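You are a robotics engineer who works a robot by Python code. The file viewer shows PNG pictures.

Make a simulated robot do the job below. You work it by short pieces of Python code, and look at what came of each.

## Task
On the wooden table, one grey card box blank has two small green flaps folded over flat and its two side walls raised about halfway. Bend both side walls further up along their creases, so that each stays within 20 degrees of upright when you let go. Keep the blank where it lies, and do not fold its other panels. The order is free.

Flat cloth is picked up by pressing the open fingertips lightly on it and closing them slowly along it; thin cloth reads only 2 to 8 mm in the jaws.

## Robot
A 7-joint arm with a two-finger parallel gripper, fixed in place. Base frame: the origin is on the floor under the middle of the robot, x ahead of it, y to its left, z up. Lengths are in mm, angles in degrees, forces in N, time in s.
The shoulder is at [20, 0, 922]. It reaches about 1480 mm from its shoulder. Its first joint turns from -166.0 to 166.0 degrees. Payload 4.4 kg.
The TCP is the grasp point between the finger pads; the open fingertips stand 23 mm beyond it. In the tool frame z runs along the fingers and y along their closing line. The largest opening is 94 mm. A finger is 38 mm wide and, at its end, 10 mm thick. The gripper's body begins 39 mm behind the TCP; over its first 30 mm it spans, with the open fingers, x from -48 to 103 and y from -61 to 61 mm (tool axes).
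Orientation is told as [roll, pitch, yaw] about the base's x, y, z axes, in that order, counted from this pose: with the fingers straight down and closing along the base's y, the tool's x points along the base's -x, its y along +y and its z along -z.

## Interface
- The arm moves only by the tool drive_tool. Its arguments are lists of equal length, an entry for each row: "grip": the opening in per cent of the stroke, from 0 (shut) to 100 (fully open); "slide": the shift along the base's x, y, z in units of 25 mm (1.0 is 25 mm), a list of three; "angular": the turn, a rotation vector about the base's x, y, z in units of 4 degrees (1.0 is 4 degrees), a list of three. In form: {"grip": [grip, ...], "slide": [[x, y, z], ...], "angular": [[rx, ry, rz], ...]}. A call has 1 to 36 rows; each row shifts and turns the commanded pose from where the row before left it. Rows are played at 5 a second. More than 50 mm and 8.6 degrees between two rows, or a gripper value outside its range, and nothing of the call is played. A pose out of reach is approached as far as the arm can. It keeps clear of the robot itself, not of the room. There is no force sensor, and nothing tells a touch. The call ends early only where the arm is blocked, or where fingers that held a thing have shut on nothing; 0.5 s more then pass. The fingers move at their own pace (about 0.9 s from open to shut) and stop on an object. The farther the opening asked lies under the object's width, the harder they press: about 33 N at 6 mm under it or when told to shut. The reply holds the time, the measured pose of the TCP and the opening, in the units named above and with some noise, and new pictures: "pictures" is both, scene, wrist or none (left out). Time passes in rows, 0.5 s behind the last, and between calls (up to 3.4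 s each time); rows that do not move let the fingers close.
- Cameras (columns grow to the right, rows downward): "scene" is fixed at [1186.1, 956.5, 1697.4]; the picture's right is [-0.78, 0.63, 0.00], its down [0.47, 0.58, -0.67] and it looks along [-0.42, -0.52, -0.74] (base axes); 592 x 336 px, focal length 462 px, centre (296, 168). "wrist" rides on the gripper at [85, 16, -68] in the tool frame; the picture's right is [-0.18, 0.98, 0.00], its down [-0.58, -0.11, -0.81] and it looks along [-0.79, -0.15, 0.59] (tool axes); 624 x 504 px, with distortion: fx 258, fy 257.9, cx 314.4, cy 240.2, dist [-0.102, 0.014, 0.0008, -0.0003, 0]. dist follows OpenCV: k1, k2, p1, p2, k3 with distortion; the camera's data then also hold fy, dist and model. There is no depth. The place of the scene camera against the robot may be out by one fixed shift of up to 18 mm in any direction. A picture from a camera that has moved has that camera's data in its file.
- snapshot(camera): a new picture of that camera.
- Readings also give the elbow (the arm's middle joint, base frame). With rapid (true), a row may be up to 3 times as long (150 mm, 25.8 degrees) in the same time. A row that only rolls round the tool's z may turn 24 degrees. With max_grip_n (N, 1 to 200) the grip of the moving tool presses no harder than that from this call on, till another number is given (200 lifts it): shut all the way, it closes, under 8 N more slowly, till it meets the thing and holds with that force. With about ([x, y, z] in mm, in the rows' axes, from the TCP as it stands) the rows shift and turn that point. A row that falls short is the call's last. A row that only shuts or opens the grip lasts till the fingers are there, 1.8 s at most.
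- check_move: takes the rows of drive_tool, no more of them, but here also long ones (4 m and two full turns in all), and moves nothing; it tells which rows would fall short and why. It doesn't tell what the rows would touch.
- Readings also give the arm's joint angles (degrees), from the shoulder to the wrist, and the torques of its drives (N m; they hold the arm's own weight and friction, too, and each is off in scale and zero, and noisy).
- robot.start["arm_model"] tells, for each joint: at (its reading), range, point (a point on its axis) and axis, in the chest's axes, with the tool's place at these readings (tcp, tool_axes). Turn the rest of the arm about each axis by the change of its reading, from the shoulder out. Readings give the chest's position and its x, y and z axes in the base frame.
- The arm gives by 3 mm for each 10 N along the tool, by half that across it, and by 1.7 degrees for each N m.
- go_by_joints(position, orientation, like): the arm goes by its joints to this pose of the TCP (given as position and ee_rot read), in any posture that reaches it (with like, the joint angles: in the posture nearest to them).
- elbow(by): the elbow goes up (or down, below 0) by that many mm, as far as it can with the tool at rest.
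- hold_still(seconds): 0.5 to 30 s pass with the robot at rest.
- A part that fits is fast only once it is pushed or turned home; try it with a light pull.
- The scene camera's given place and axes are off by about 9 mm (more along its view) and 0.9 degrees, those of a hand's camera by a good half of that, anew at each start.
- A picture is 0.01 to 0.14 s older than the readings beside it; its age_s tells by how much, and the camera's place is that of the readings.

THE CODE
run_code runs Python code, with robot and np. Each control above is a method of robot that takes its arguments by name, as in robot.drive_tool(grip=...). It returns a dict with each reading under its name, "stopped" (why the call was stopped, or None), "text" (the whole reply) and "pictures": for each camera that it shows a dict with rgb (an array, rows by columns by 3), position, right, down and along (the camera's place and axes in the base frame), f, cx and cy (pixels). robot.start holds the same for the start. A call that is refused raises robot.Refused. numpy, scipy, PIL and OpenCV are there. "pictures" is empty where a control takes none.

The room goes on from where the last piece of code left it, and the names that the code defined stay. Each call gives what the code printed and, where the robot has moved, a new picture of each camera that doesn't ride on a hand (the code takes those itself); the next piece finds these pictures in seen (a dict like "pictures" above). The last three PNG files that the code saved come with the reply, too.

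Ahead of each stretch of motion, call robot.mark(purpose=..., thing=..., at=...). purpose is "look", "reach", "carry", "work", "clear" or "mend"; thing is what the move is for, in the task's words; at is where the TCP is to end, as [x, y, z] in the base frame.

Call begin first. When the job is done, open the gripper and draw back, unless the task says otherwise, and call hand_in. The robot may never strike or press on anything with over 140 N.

Request:
begin()

```text
The code runs in /workdir/runs/start0.
time_s: 0.0
position: [760.0, 121.7, 1032.1]
ee_rot: [-0.1, 0.0, 0.0]
finger_gap: 94.1
joint angles: [-9.3, 6.1, 18.6, 102.4, 0.0, 53.0, 9.3]
joint torques: [-3.24, -42.11, -48.87, -16.36, 0.45, -0.31, -0.05]
elbow: [238.1, 35.9, 1542.5]
chest position: [-1.5, 0.6, 922.7]
chest axes: [[1.0, 0.0, 0.0], [0.0, 1.0, 0.0], [0.0, 0.0, 1.0]]
at 0 s; pictures: scene
```

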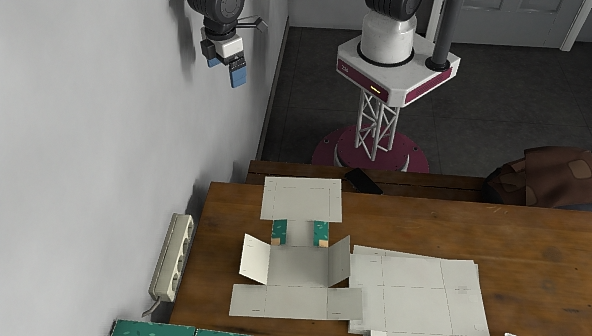

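```python
from PIL import Image
import cv2
print({k:v for k,v in robot.start.items() if k not in('pictures',)})
s=robot.snapshot(camera='scene'); w=robot.snapshot(camera='wrist')
S0=s['pictures']['scene']; W0=w['pictures']['wrist']
for P in (S0,W0): print({k:v for k,v in P.items() if k!='rgb'})
Image.fromarray(S0['rgb']).resize((1776,1008),Image.LANCZOS).save('s.png')
Image.fromarray(S0['rgb'][160:336,200:400]).resize((1200,1056),Image.LANCZOS).save('s2.png')
Image.fromarray(W0['rgb']).resize((1248,1008),Image.LANCZOS).save('w.png')
```

```text
{'stopped': None, 'text': 'time_s: 0.0\nposition: [760.0, 121.7, 1032.1]\nee_rot: [-0.1, 0.0, 0.0]\nfinger_gap: 94.1\njoint angles: [-9.3, 6.1, 18.6, 102.4, 0.0, 53.0, 9.3]\njoint torques: [-3.24, -42.11, -48.87, -16.36, 0.45, -0.31, -0.05]\nelbow: [238.1, 35.9, 1542.5]\nchest position: [-1.5, 0.6, 922.7]\nchest axes: [[1.0, 0.0, 0.0], [0.0, 1.0, 0.0], [0.0, 0.0, 1.0]]', 'time_s': 0.0, 'position': [760.0, 121.7, 1032.1], 'ee_rot': [-0.1, 0.0, 0.0], 'finger_gap': 94.1, 'joint angles': [-9.3, 6.1, 18.6, 102.4, 0.0, 53.0, 9.3], 'joint torques': [-3.24, -42.11, -48.87, -16.36, 0.45, -0.31, -0.05], 'elbow': [238.1, 35.9, 1542.5], 'chest position': [-1.5, 0.6, 922.7], 'chest axes': [[1.0, 0.0, 0.0], [0.0, 1.0, 0.0], [0.0, 0.0, 1.0]], 'arm_model': {'at': [-9.32, 6.13, 18.55, 102.35, 0.0, 52.96, 9.32], 'range': [[-164.0, 164.0], [-84.0, 118.0], [-26.0, 95.0], [2.0, 147.0], [-164.0, 164.0], [-115.0, 115.0], [-172.0, 172.0]], 'point': [[20.0, 0.0, -221.9], [20.0, 0.0, 0.0], [55.6, 5.8, 336.1], [238.8, 35.9, 622.7], [425.2, 66.5, 541.5], [759.4, 121.3, 285.9], [759.4, 121.3, 215.9]], 'axis': [[0.0, 0.0, -1.0], [-0.1619, 0.9868, 0.0], [-0.1619, 0.9868, 0.0], [-0.1619, 0.9868, 0.0], [0.7877, 0.1292, -0.6023], [-0.1619, 0.9868, 0.0], [0.0, 0.0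, -1.0]], 'slides': [False, False, False, False, False, False, False], 'tcp': [759.4, 121.3, 108.9], 'tool_axes': [[-1.0, 0.0, 0.0], [0.0, 1.0, 0.0], [0.0, 0.0, -1.0]]}}
{'position': array([1186.1,  956.5, 1697.4]), 'right': array([-0.779 ,  0.6271,  0.    ]), 'down': array([ 0.4651,  0.5778, -0.6707]), 'along': array([-0.4206, -0.5225, -0.7417]), 'f': 461.6, 'cx': 296.0, 'cy': 168.0, 'age_s': 0.077}
{'position': array([ 673.2,  137. , 1099.4]), 'right': array([ 1.848e-01,  9.828e-01, -1.000e-04]), 'down': array([ 0.5812, -0.1092,  0.8064]), 'along': array([ 0.7925, -0.1491, -0.5913]), 'f': 258.0, 'cx': 314.4, 'cy': 240.2, 'fy': 257.9, 'dist': array([-0.102 ,  0.014 ,  0.0008, -0.0003,  0.    ]), 'model': 'radial', 'age_s': 0.069}
at 4 s; pictures: s.png, s2.png, w.png
```

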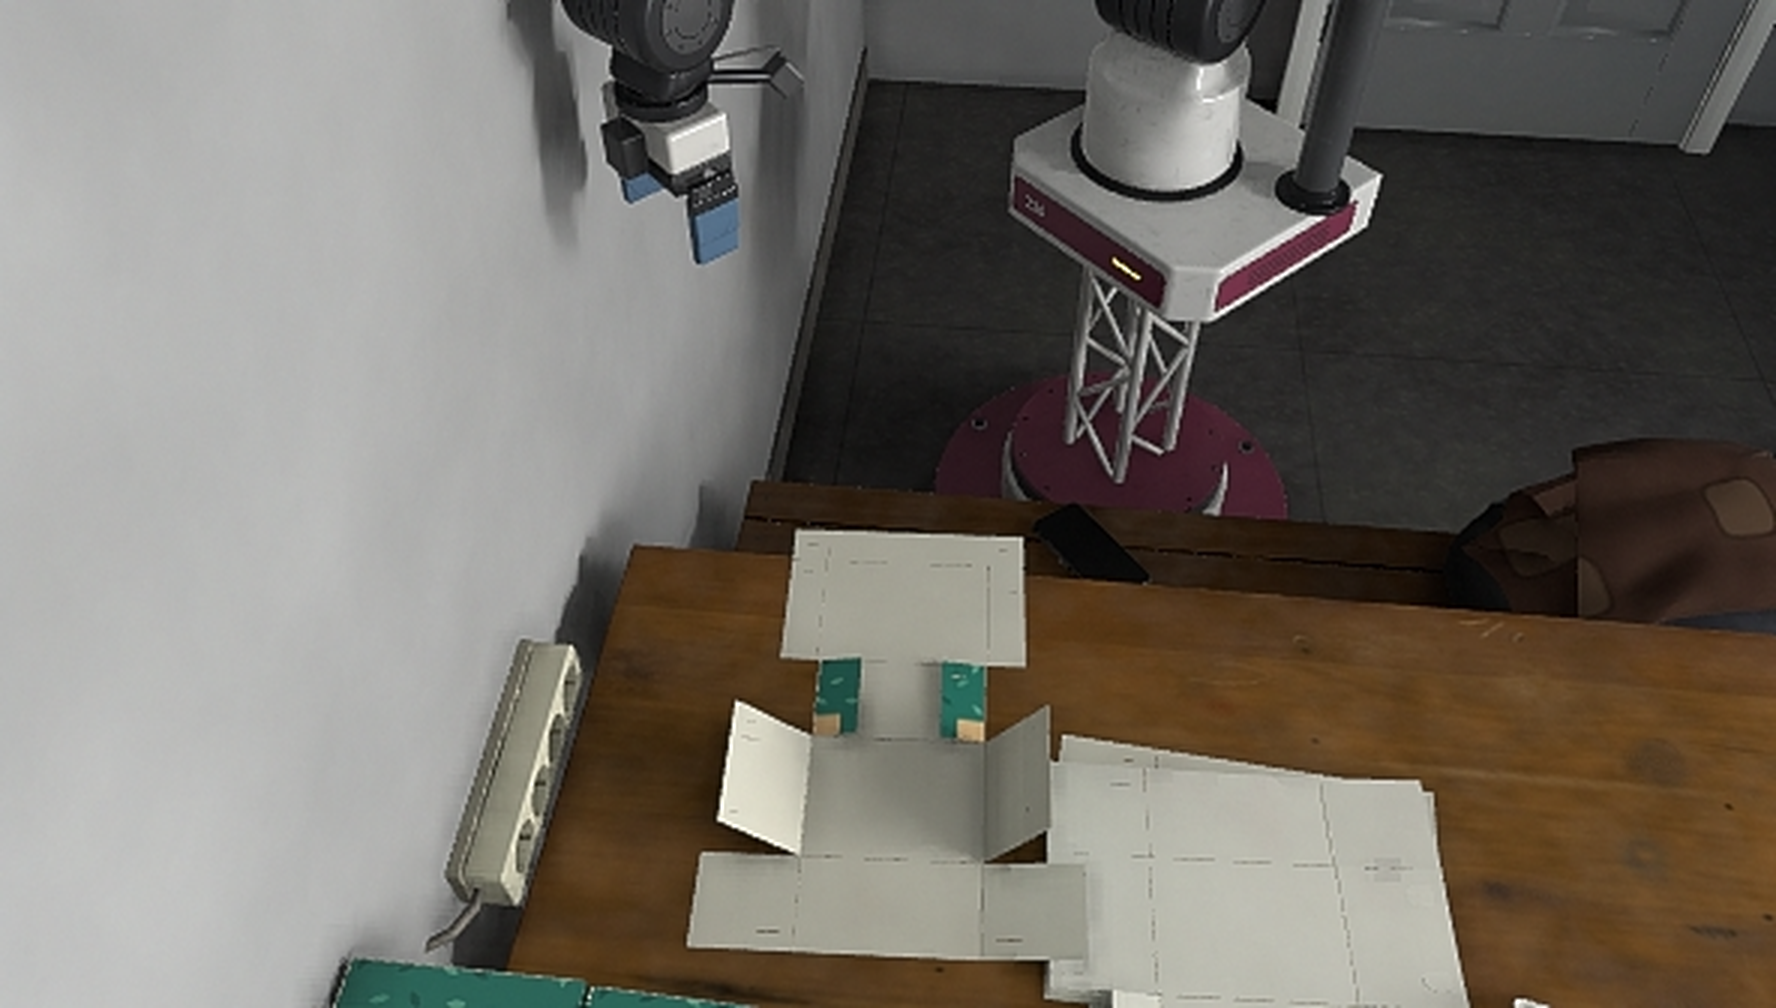

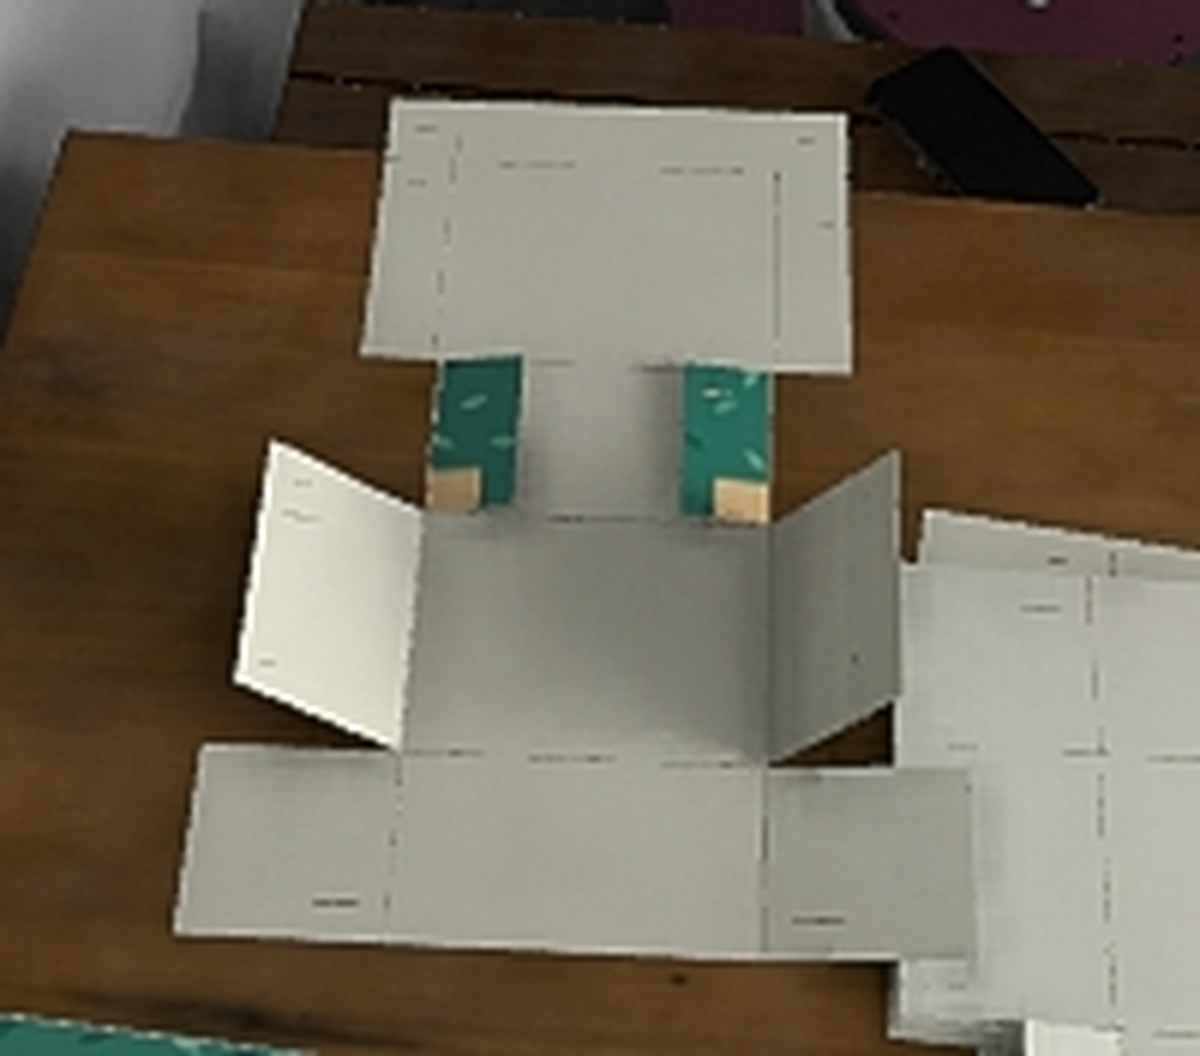

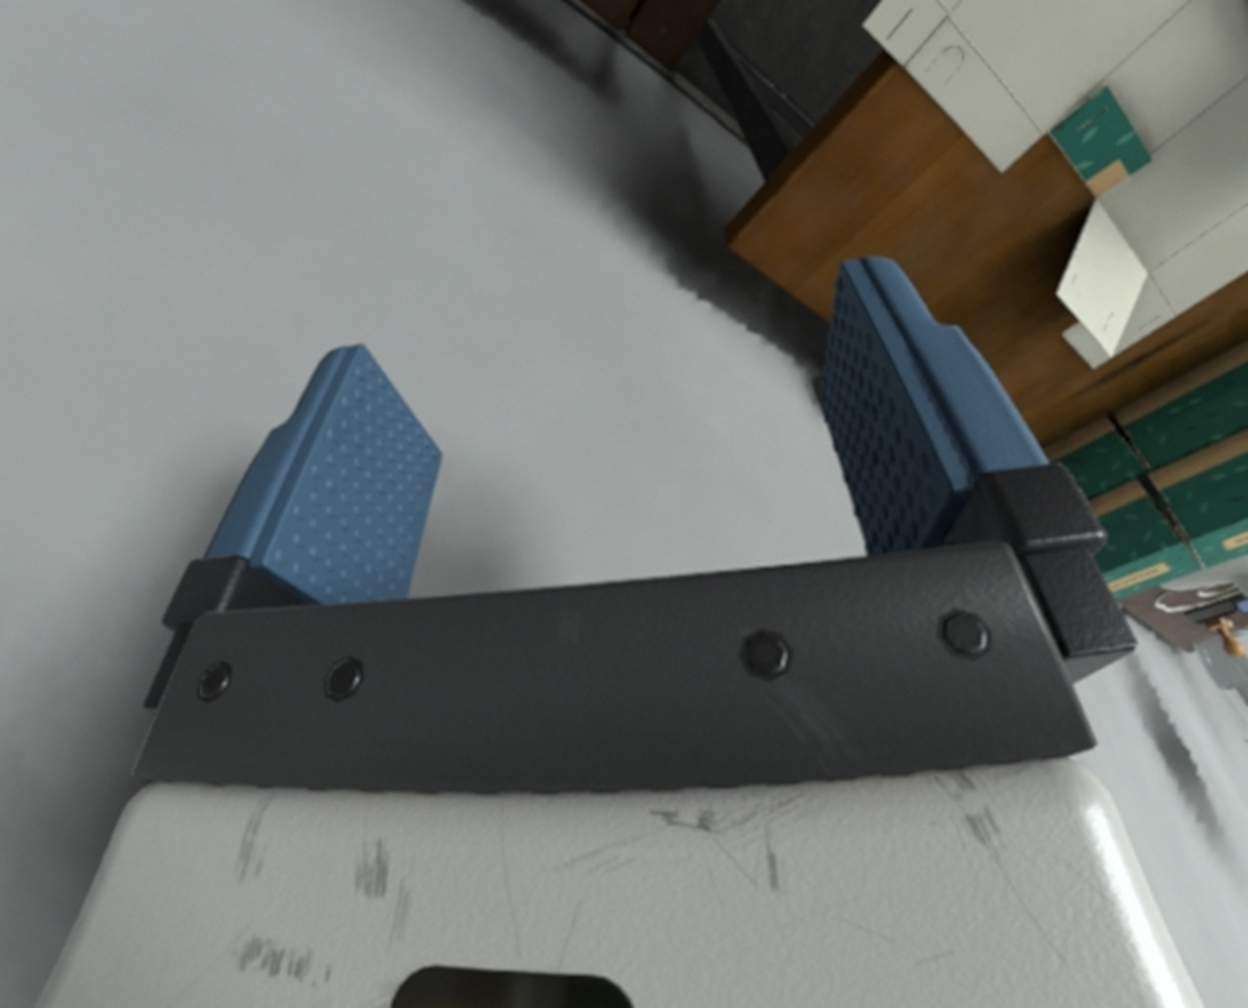

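```python
def ray(P,uv):
    u,v=uv
    if 'dist' in P:
        K=np.array([[P['f'],0,P['cx']],[0,P['fy'],P['cy']],[0,0,1]])
        x,y=cv2.undistortPointsIter(np.array([[[u,v]]],float),K,np.array(P['dist']),None,None,(cv2.TERM_CRITERIA_COUNT|cv2.TERM_CRITERIA_EPS,100,1e-9))[0,0]
    else: x,y=(u-P['cx'])/P['f'],(v-P['cy'])/P['f']
    d=P['along']+x*P['right']+y*P['down']
    return np.array(P['position'],float),d/np.linalg.norm(d)
def proj(P,X):
    X=np.atleast_2d(np.array(X,float))-P['position']
    z=X@P['along'];x=X@P['right']/z;y=X@P['down']/z
    if 'dist' in P:
        k1,k2,p1,p2,k3=P['dist'];r2=x*x+y*y;g=1+k1*r2+k2*r2**2+k3*r2**3
        x,y=x*g+2*p1*x*y+p2*(r2+2*x*x),y*g+p1*(r2+2*y*y)+2*p2*x*y
    return np.c_[P['cx']+P['f']*x,P['cy']+P.get('fy',P['f'])*y]
def tri(*rs):
    A=np.zeros((3,3));b=np.zeros(3)
    for o,d in rs:
        M=np.eye(3)-np.outer(d,d);A+=M;b+=M@o
    X=np.linalg.solve(A,b)
    return X,[np.linalg.norm(np.cross(X-o,d)) for o,d in rs]
def onz(P,uv,z):
    o,d=ray(P,uv);return o+d*(z-o[2])/d[2]
s2=lambda x,y:(200+(x+.5)/6-.5,160+(y+.5)/6-.5)
w2=lambda x,y:((x+.5)/2-.5,(y+.5)/2-.5)
np.set_printoptions(precision=1,suppress=True)
pairs={'hingeA':((423,513),(1098,197)),'hingeB':((400,751),(1147,272)),'freeA':((273,439),(1057,293)),'freeB':((235,682),(1112,355)),'lid1':((361,354),(1002,171)),'lid2':((392,99),(864,24)),'tab':((68,130),(727,240)),'e1':((175,934),(1096,367)),'e2':((203,745),(1062,333))}
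for k,(a,b) in pairs.items():
    print(k,*tri(ray(S0,s2(*a)),ray(W0,w2(*b))))
Image.fromarray(W0['rgb'][0:220,400:624]).resize((1120,1100),Image.LANCZOS).save('w.png')
print(proj(S0,[[760,121.7+47+5,1009],[760,121.7-52,1009]])*3)
```

```text
hingeA [862.1 439.6 750.4] [np.float64(9.470757969028412), np.float64(9.470757969028606)]
hingeB [931.4 516.5 748.4] [np.float64(10.427109562658492), np.float64(10.427109562658446)]
freeA [903.8 401.  798.9] [np.float64(9.75434289739931), np.float64(9.754342897399368)]
freeB [973.5 478.5 796.5] [np.float64(9.158049114594487), np.float64(9.158049114594535)]
lid1 [835.9 360.8 751.5] [np.float64(9.591770553491598), np.float64(9.591770553491674)]
lid2 [742.5 256.5 753.2] [np.float64(9.071909643688862), np.float64(9.071909643688953)]
tab [862.4 175.8 750.4] [np.float64(7.844221190831673), np.float64(7.844221190831768)]
e1 [1035.7  523.3  748.4] [np.float64(9.717711695085049), np.float64(9.717711695085399)]
e2 [987.  467.5 749.4] [np.float64(10.148043630893333), np.float64(10.148043630893357)]
[[687.7 266.1]
 [618.8 205.1]]
at 4 s; pictures: w.png
```

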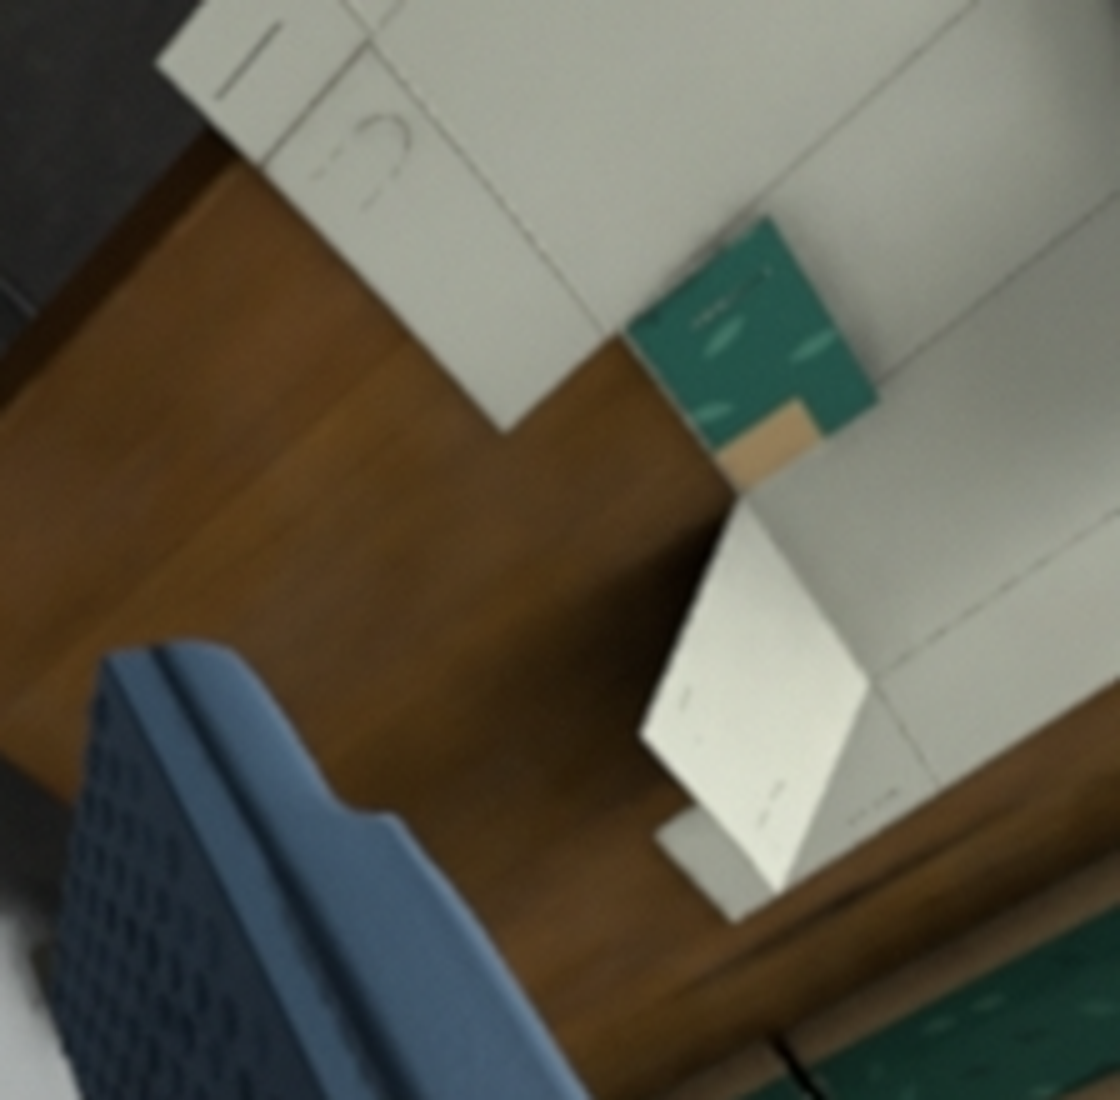

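```python
s3=lambda x,y:((x+.5)/3-.5,(y+.5)/3-.5)
pts={'LA':(423,513),'LB':(400,751),'RA':(772,523),'RB':(768,765),'lid1':(361,354),'lid2':(392,99),'lid3':(848,115),'lid4':(851,373),'e1':(175,934),'e2':(203,745),'e3':(386,943),'e4':(764,955),'tab':(68,130)}
G={k:onz(S0,s2(*p),750) for k,p in pts.items()}
for k in G: print(k,G[k])
u=G['LB']-G['LA']+G['RB']-G['RA'];u/=np.linalg.norm(u);v=np.array([-u[1],u[0],0]);O=G['LA']
print(np.degrees(np.arctan2(u[1],u[0])))
loc=lambda X:np.array([(X-O)@u,(X-O)@v,X[2]-750])
for k in G: print(k,loc(G[k]))
print('floor line',[loc(onz(S0,s3(*p),0)) for p in [(868,80),(785,478)]])
print('table edge',[loc(onz(S0,s3(*p),750)) for p in [(634,546),(510,965)]])
for z in (750,780,800,830,860): print('strip',z,[loc(onz(S0,s3(*p),z)) for p in [(578,648),(520,903),(520,642),(447,880)]])
for z in (780,790,800,810): print('R free',z,[loc(onz(S0,s2(*p),z)) for p in [(897,450),(900,692)]],'L',[loc(onz(S0,s2(*p),z)) for p in [(273,439),(235,682)]])
for z in (825,900): print('green boxes',z,[loc(onz(S0,s3(*p),z)) for p in [(348,960),(750,1005)]])
print('tcp',loc(np.array([760,121.7,1032])))
Image.fromarray(S0['rgb'][0:110,170:290]).resize((1080,990),Image.LANCZOS).save('s.png')
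```

```text
LA [854.1 444.7 750. ]
LB [923.3 523.2 750. ]
RA [748.2 535.9 750. ]
RB [819.5 614.2 750. ]
lid1 [827.6 365.6 750. ]
lid2 [733.4 259.1 750. ]
lid3 [578.7 396.  750. ]
lid4 [674.  501.7 750. ]
e1 [1028.7  530.7  750. ]
e2 [979.6 474.8 750. ]
e3 [971.9 580.7 750. ]
e4 [869.7 668.8 750. ]
tab [857.8 182.7 750. ]
48.13518662015078
LA [0. 0. 0.]
LB [104.7   0.8   0. ]
RA [ -2.7 139.7   0. ]
RB [103.2 138.8   0. ]
lid1 [-76.5 -33.1   0. ]
lid2 [-218.7  -34.     0. ]
lid3 [-220.   172.6    0. ]
lid4 [-77.6 172.2   0. ]
e1 [180.6 -72.7   0. ]
e2 [106.2 -73.4   0. ]
e3 [180.    3.1   0. ]
e4 [177.3 137.9   0. ]
tab [-192.6 -177.6    0. ]
floor line [array([-2236.5,  -104.2,  -750. ]), array([-982. , -164.8, -750. ])]
table edge [array([-191.1, -177.1,    0. ]), array([ 200.7, -196.2,   -0. ])]
strip 750 [array([ -76.5, -204.4,    0. ]), array([ 153.8, -200. ,    0. ]), array([ -80.1, -254.7,    0. ]), array([ 138.6, -258.2,    0. ])]
strip 780 [array([ -55. , -194.9,   30. ]), array([ 168. , -190.7,   30. ]), array([ -58.5, -243.7,   30. ]), array([ 153.3, -247.1,   30. ])]
strip 800 [array([ -40.7, -188.6,   50. ]), array([ 177.5, -184.5,   50. ]), array([ -44.1, -236.3,   50. ]), array([ 163.1, -239.6,   50. ])]
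strip 830 [array([ -19.2, -179.2,   80. ]), array([ 191.7, -175.1,   80. ]), array([ -22.5, -225.2,   80. ]), array([ 177.8, -228.5,   80. ])]
strip 860 [array([   2.4, -169.7,  110. ]), array([ 205.9, -165.8,  110. ]), array([  -0.8, -214.2,  110. ]), array([ 192.5, -217.3,  110. ])]
R free 780 [array([-19.9, 187.4,  30. ]), array([ 86.9, 185.9,  30. ])] L [array([-12. , -59.5,  30. ]), array([ 95.8, -59.9,  30. ])]
R free 790 [array([-13.1, 186.3,  40. ]), array([ 92.6, 184.9,  40. ])] L [array([ -5.3, -57.8,  40. ]), array([101.3, -58.2,  40. ])]
R free 800 [array([ -6.3, 185.3,  50. ]), array([ 98.2, 183.9,  50. ])] L [array([  1.4, -56.1,  50. ]), array([106.9, -56.5,  50. ])]
R free 810 [array([  0.5, 184.3,  60. ]), array([103.8, 182.9,  60. ])] L [array([  8.1, -54.5,  60. ]), array([112.4, -54.9,  60. ])]
green boxes 825 [array([ 234.8, -279.9,   75. ]), array([250.7, -13.5,  75. ])]
green boxes 900 [array([ 266.4, -247.8,  150. ]), array([281. ,  -4.2, 150. ])]
tcp [-303.3 -145.5  282. ]
at 4 s; pictures: s.png
```

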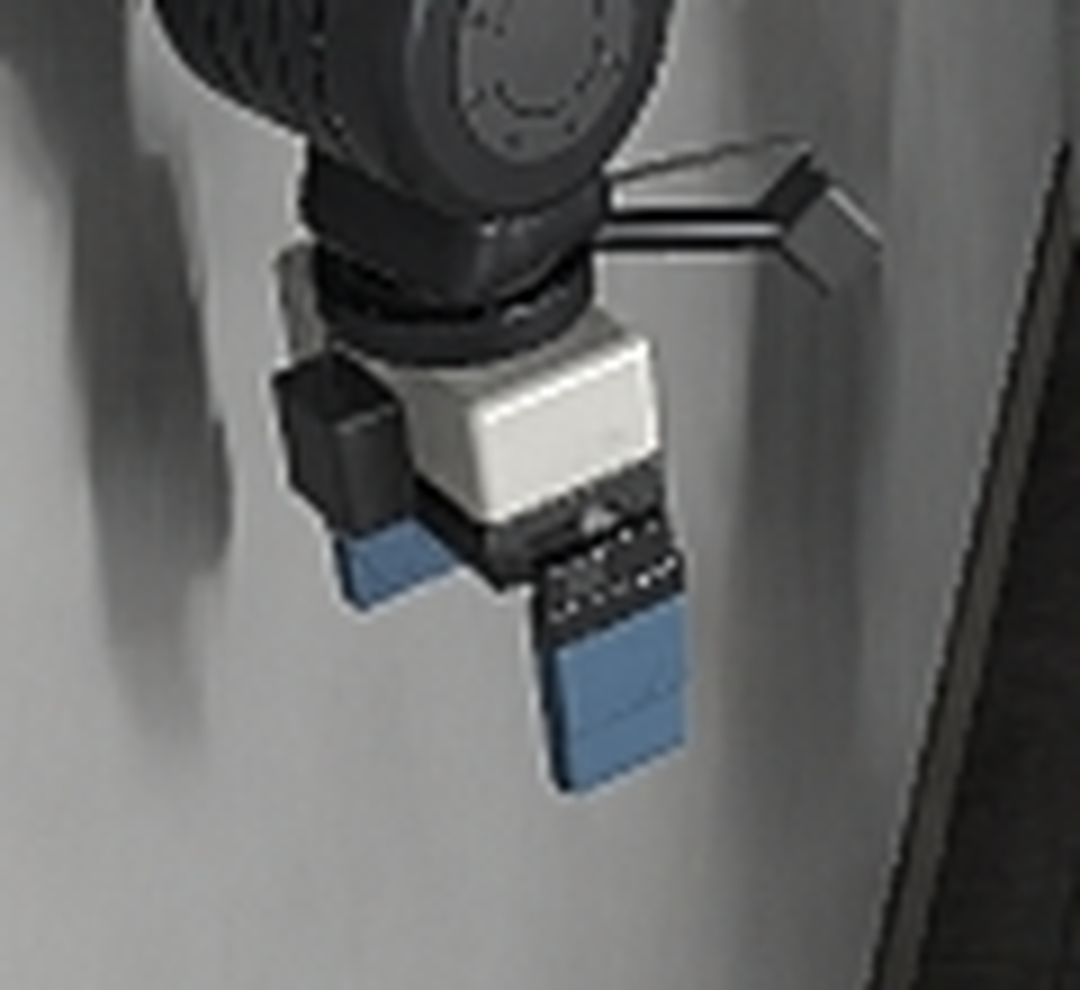

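```python
from scipy.spatial.transform import Rotation as Rot, Slerp
R0=np.diag([-1.,1,-1])
def Rof(e): return Rot.from_euler('xyz',e,degrees=True).as_matrix()@R0
p0=np.array(w['position']);Rw0=Rof(w['ee_rot']);print(p0,w['ee_rot'])
print('cam in tool',Rw0.T@(W0['position']-p0),[ (Rw0.T@W0[k]).round(4).tolist() for k in('right','down','along')])
for q in [(19,-47,23),(-19,-47,23),(19,47,23),(-19,47,23)]:
    print(q,(proj(W0,p0+Rw0@np.array(q))+.5)*2-.5)
Image.fromarray(W0['rgb'][110:330,70:580]).resize((1530,660),Image.LANCZOS).save('w.png')
O=np.array([862.,439.6,750]);ez=np.array([0,0,1.])
def world(a,b,c): return O+a*u+b*v+c*ez
def Rtilt(t):
    # t>0: hand leans toward +v
    t=np.radians(t);z=-(np.sin(t)*v+np.cos(t)*ez);x=-u;return np.c_[x,np.cross(z,x),z]
def rows(poses,p,R):
    g=[];sl=[];an=[]
    for P_,R_,G_ in poses:
        g.append(float(np.clip(G_/94*100,0,100)));sl.append(((P_-p)/25).tolist());an.append((Rot.from_matrix(R_@R.T).as_rotvec(degrees=True)/4).tolist());p,R=P_,R_
    return dict(grip=g,slide=sl,angular=an)
test=[(world(52,-50,130),Rtilt(-10),60),(world(52,-50,50),Rtilt(-25),60),(world(52,40,50),Rtilt(38),60),(world(52,139+65,90),Rtilt(36),60),(world(52,139+38,52),Rtilt(36),60),(world(52,139-40,50),Rtilt(-38),60)]
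print(robot.check_move(**rows(test,p0,R0))['text'])
```

```text
Traceback (most recent call last):
  File "code4", line 5, in <module>
    p0=np.array(w['position']);Rw0=Rof(w['ee_rot']);print(p0,w['ee_rot'])
                ~^^^^^^^^^^^^
KeyError: 'position'
at 4 s; pictures: none, as the robot has not moved
```

```python
p0=np.array(robot.start['position']);Rw0=Rof(robot.start['ee_rot'])
print('cam in tool',Rw0.T@(W0['position']-p0),[ (Rw0.T@W0[k]).round(4).tolist() for k in('right','down','along')])
for q in [(19,-47,23),(-19,-47,23),(19,47,23),(-19,47,23)]:
    print(q,(proj(W0,p0+Rw0@np.array(q))+.5)*2-.5)
Image.fromarray(W0['rgb'][110:330,70:580]).resize((1530,660),Image.LANCZOS).save('w.png')
O=np.array([862.,439.6,750]);ez=np.array([0,0,1.])
def world(a,b,c): return O+a*u+b*v+c*ez
def Rtilt(t):
    # t>0: hand leans toward +v
    t=np.radians(t);z=-(np.sin(t)*v+np.cos(t)*ez);x=-u;return np.c_[x,np.cross(z,x),z]
def rows(poses,p,R):
    g=[];sl=[];an=[]
    for P_,R_,G_ in poses:
        g.append(float(np.clip(G_/94*100,0,100)));sl.append(((P_-p)/25).tolist());an.append((Rot.from_matrix(R_@R.T).as_rotvec(degrees=True)/4).tolist());p,R=P_,R_
    return dict(grip=g,slide=sl,angular=an)
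test=[(world(52,-50,130),Rtilt(-10),60),(world(52,-50,50),Rtilt(-25),60),(world(52,40,50),Rtilt(38),60),(world(52,139+65,90),Rtilt(36),60),(world(52,139+38,52),Rtilt(36),60),(world(52,139-40,50),Rtilt(-38),60)]
print(robot.check_move(**rows(test,p0,R0))['text'])
```

```text
cam in tool [ 86.8  15.2 -67.3] [[-0.1848, 0.9828, -0.0016], [-0.5812, -0.1106, -0.8062], [-0.7925, -0.1481, 0.5916]]
(19, -47, 23) [[418.1 366. ]]
(-19, -47, 23) [[483.6 465.4]]
(19, 47, 23) [[842.2 300.9]]
(-19, 47, 23) [[823.3 424.1]]
every row is in reach
at 9 s; pictures: scene, w.png
```

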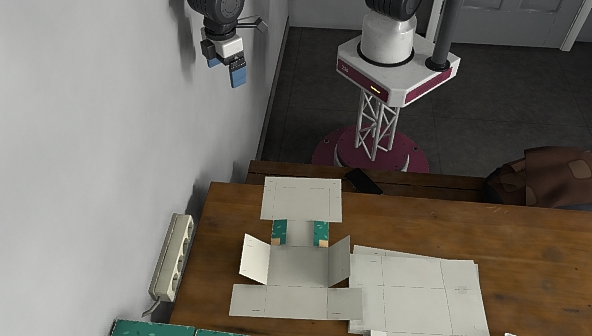

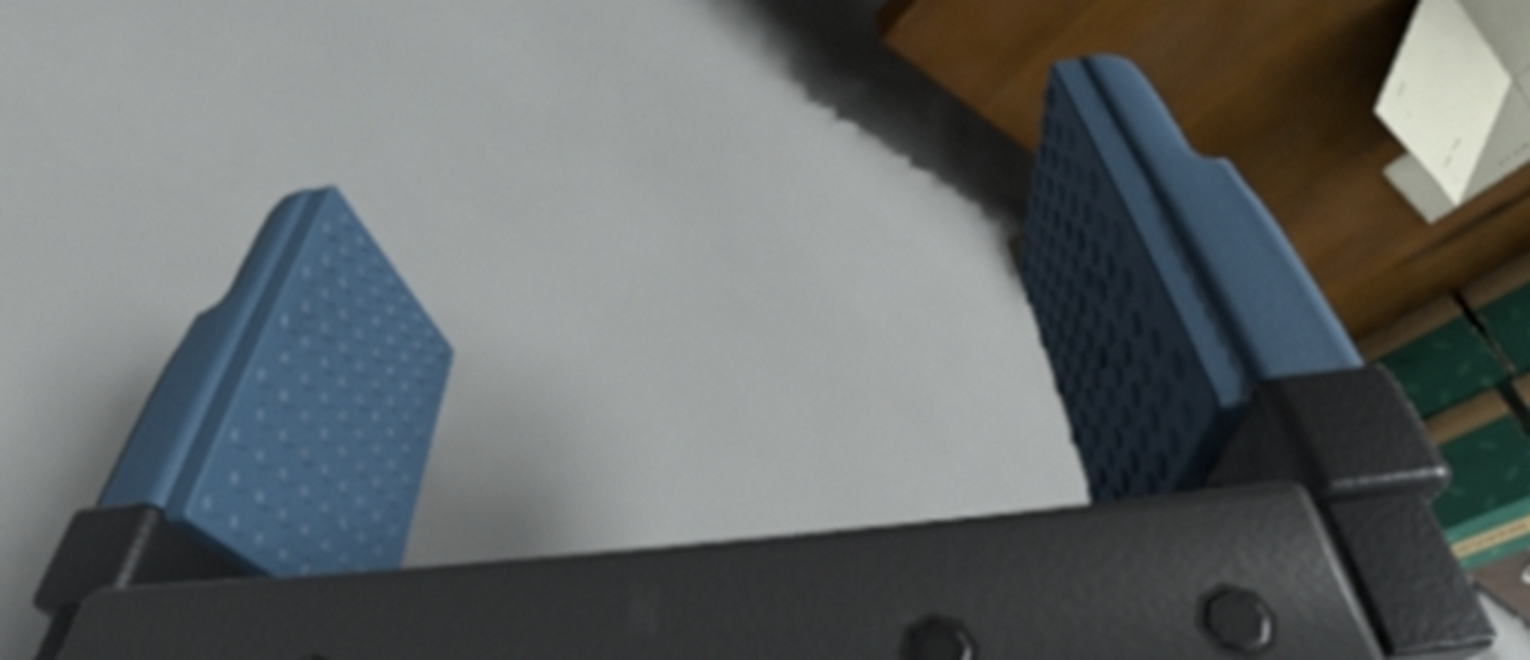

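```python
cur=dict(p=p0.copy(),R=R0.copy(),g=94.)
log=[]
def go(poses,pictures='both',**kw):
    r=robot.drive_tool(**rows(poses,cur['p'],cur['R']),**({'pictures':pictures} if pictures else {}),**kw)
    cur.update(p=poses[-1][0],R=poses[-1][1],g=poses[-1][2]);log.append(r)
    print(r['stopped'],r['position'],r['ee_rot'],r['finger_gap'],'cmd',cur['p'],'err',np.array(r['position'])-cur['p'],'\n',r['joint angles'],r['joint torques'])
    return r
sm=lambda t:t*t*(3-2*t)
def spline(ctrl,R1,g1,n):
    from math import comb
    C=[cur['p']]+list(ctrl);m=len(C)-1;sl=Slerp([0,1],Rot.from_matrix([cur['R'],R1]));out=[]
    for i in range(1,n+1):
        t=sm(i/n);out.append((sum(comb(m,k)*t**k*(1-t)**(m-k)*C[k] for k in range(m+1)),sl(t).as_matrix(),cur['g']+(g1-cur['g'])*t))
    return out
def show(r):
    Image.fromarray(r['pictures']['wrist']['rgb']).resize((1248,1008),Image.LANCZOS).save('w.png')
    Image.fromarray(r['pictures']['scene']['rgb'][60:336,130:430]).resize((1200,1104),Image.LANCZOS).save('s.png')
T=world(52,-50,125)
robot.mark(purpose='reach',thing='left side wall of the box blank',at=T.tolist())
r1=go(spline([world(-150,-40,260)],Rtilt(-8),60,16));show(r1)
```

```text
None [790.8, 299.6, 1009.4] [8.0, 0.1, 48.3] 61.1 cmd [ 791.7  301.2 1010. ] err [-0.9 -1.6 -0.6] 
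 [-19.8, 14.2, 18.1, 93.5, 8.3, 58.4, -33.2] [-3.35, -50.67, -52.63, -16.26, 0.64, -0.3, -0.05]
at 13 s; pictures: scene, w.png, s.png
```

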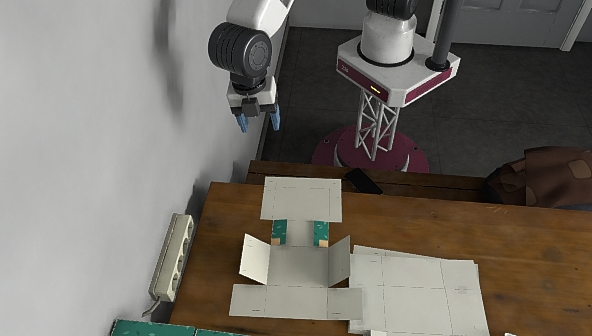

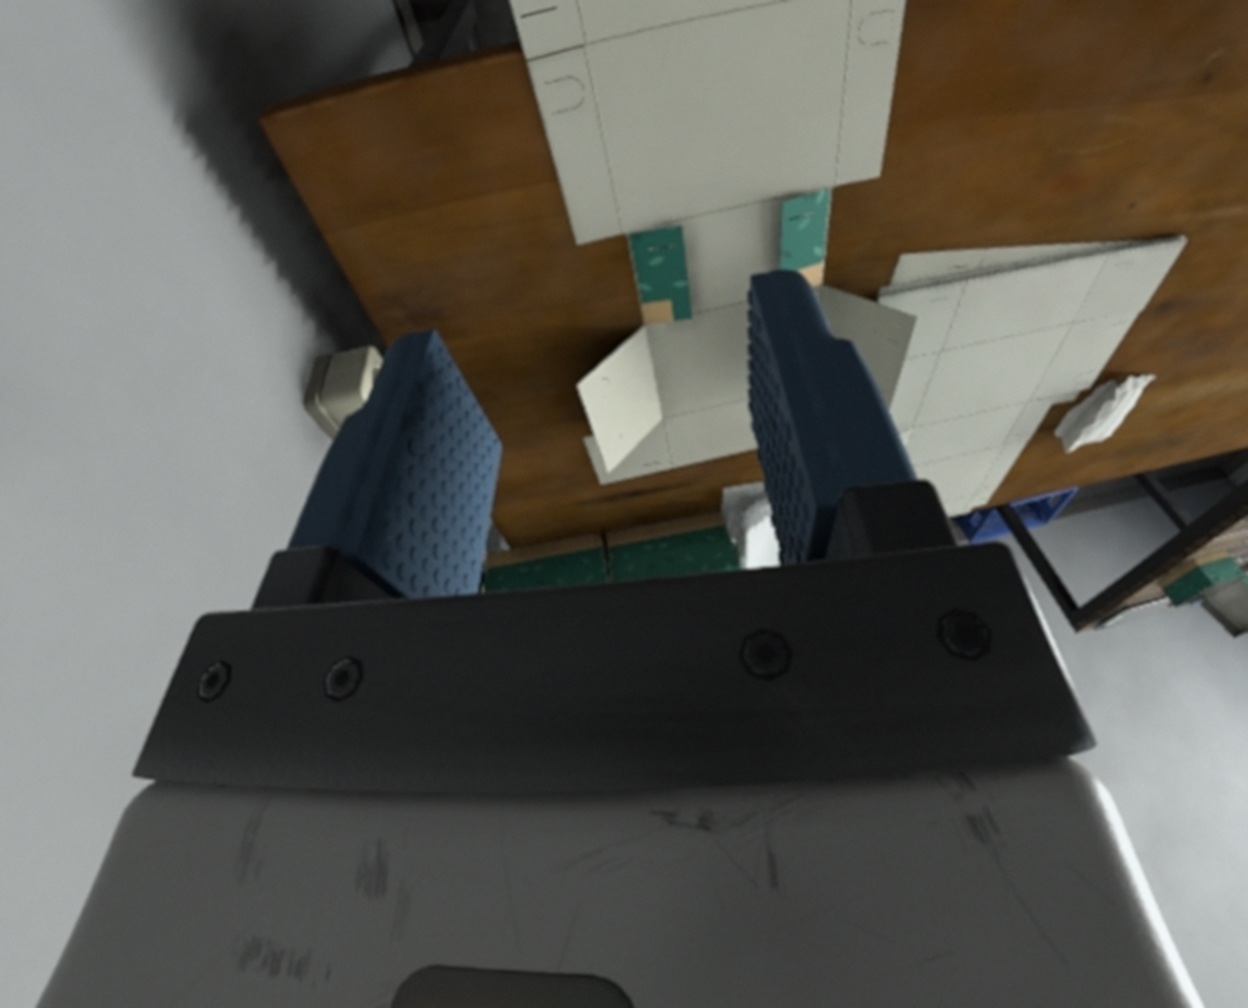

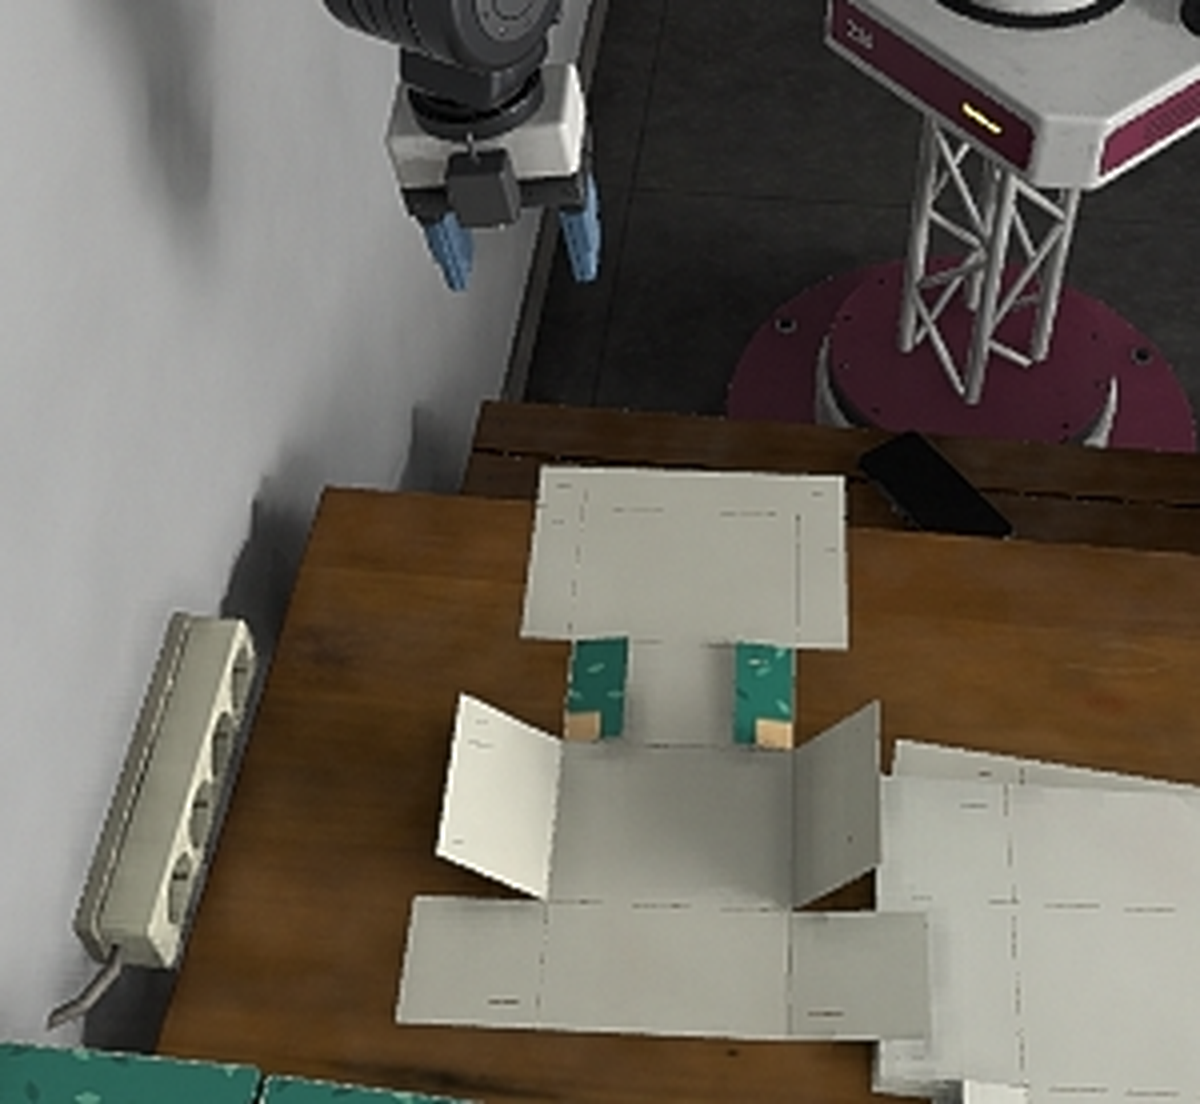

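```python
robot.mark(purpose='reach',thing='left side wall of the box blank',at=T.tolist())
r2=go(spline([T],Rtilt(-12),60,10));show(r2)
Image.fromarray(r1['pictures']['wrist']['rgb'][40:260,120:480]).resize((1440,880),Image.LANCZOS).save('w1.png')
```

```text
None [933.1, 443.6, 873.6] [12.0, 0.0, 48.1] 61.1 cmd [933.9 445.  875. ] err [-0.8 -1.4 -1.4] 
 [-24.1, 35.5, 16.4, 73.5, 12.5, 60.3, -30.8] [-2.78, -69.84, -60.31, -16.24, 0.78, -0.32, -0.13]
at 17 s; pictures: scene, w.png, s.png, w1.png
```

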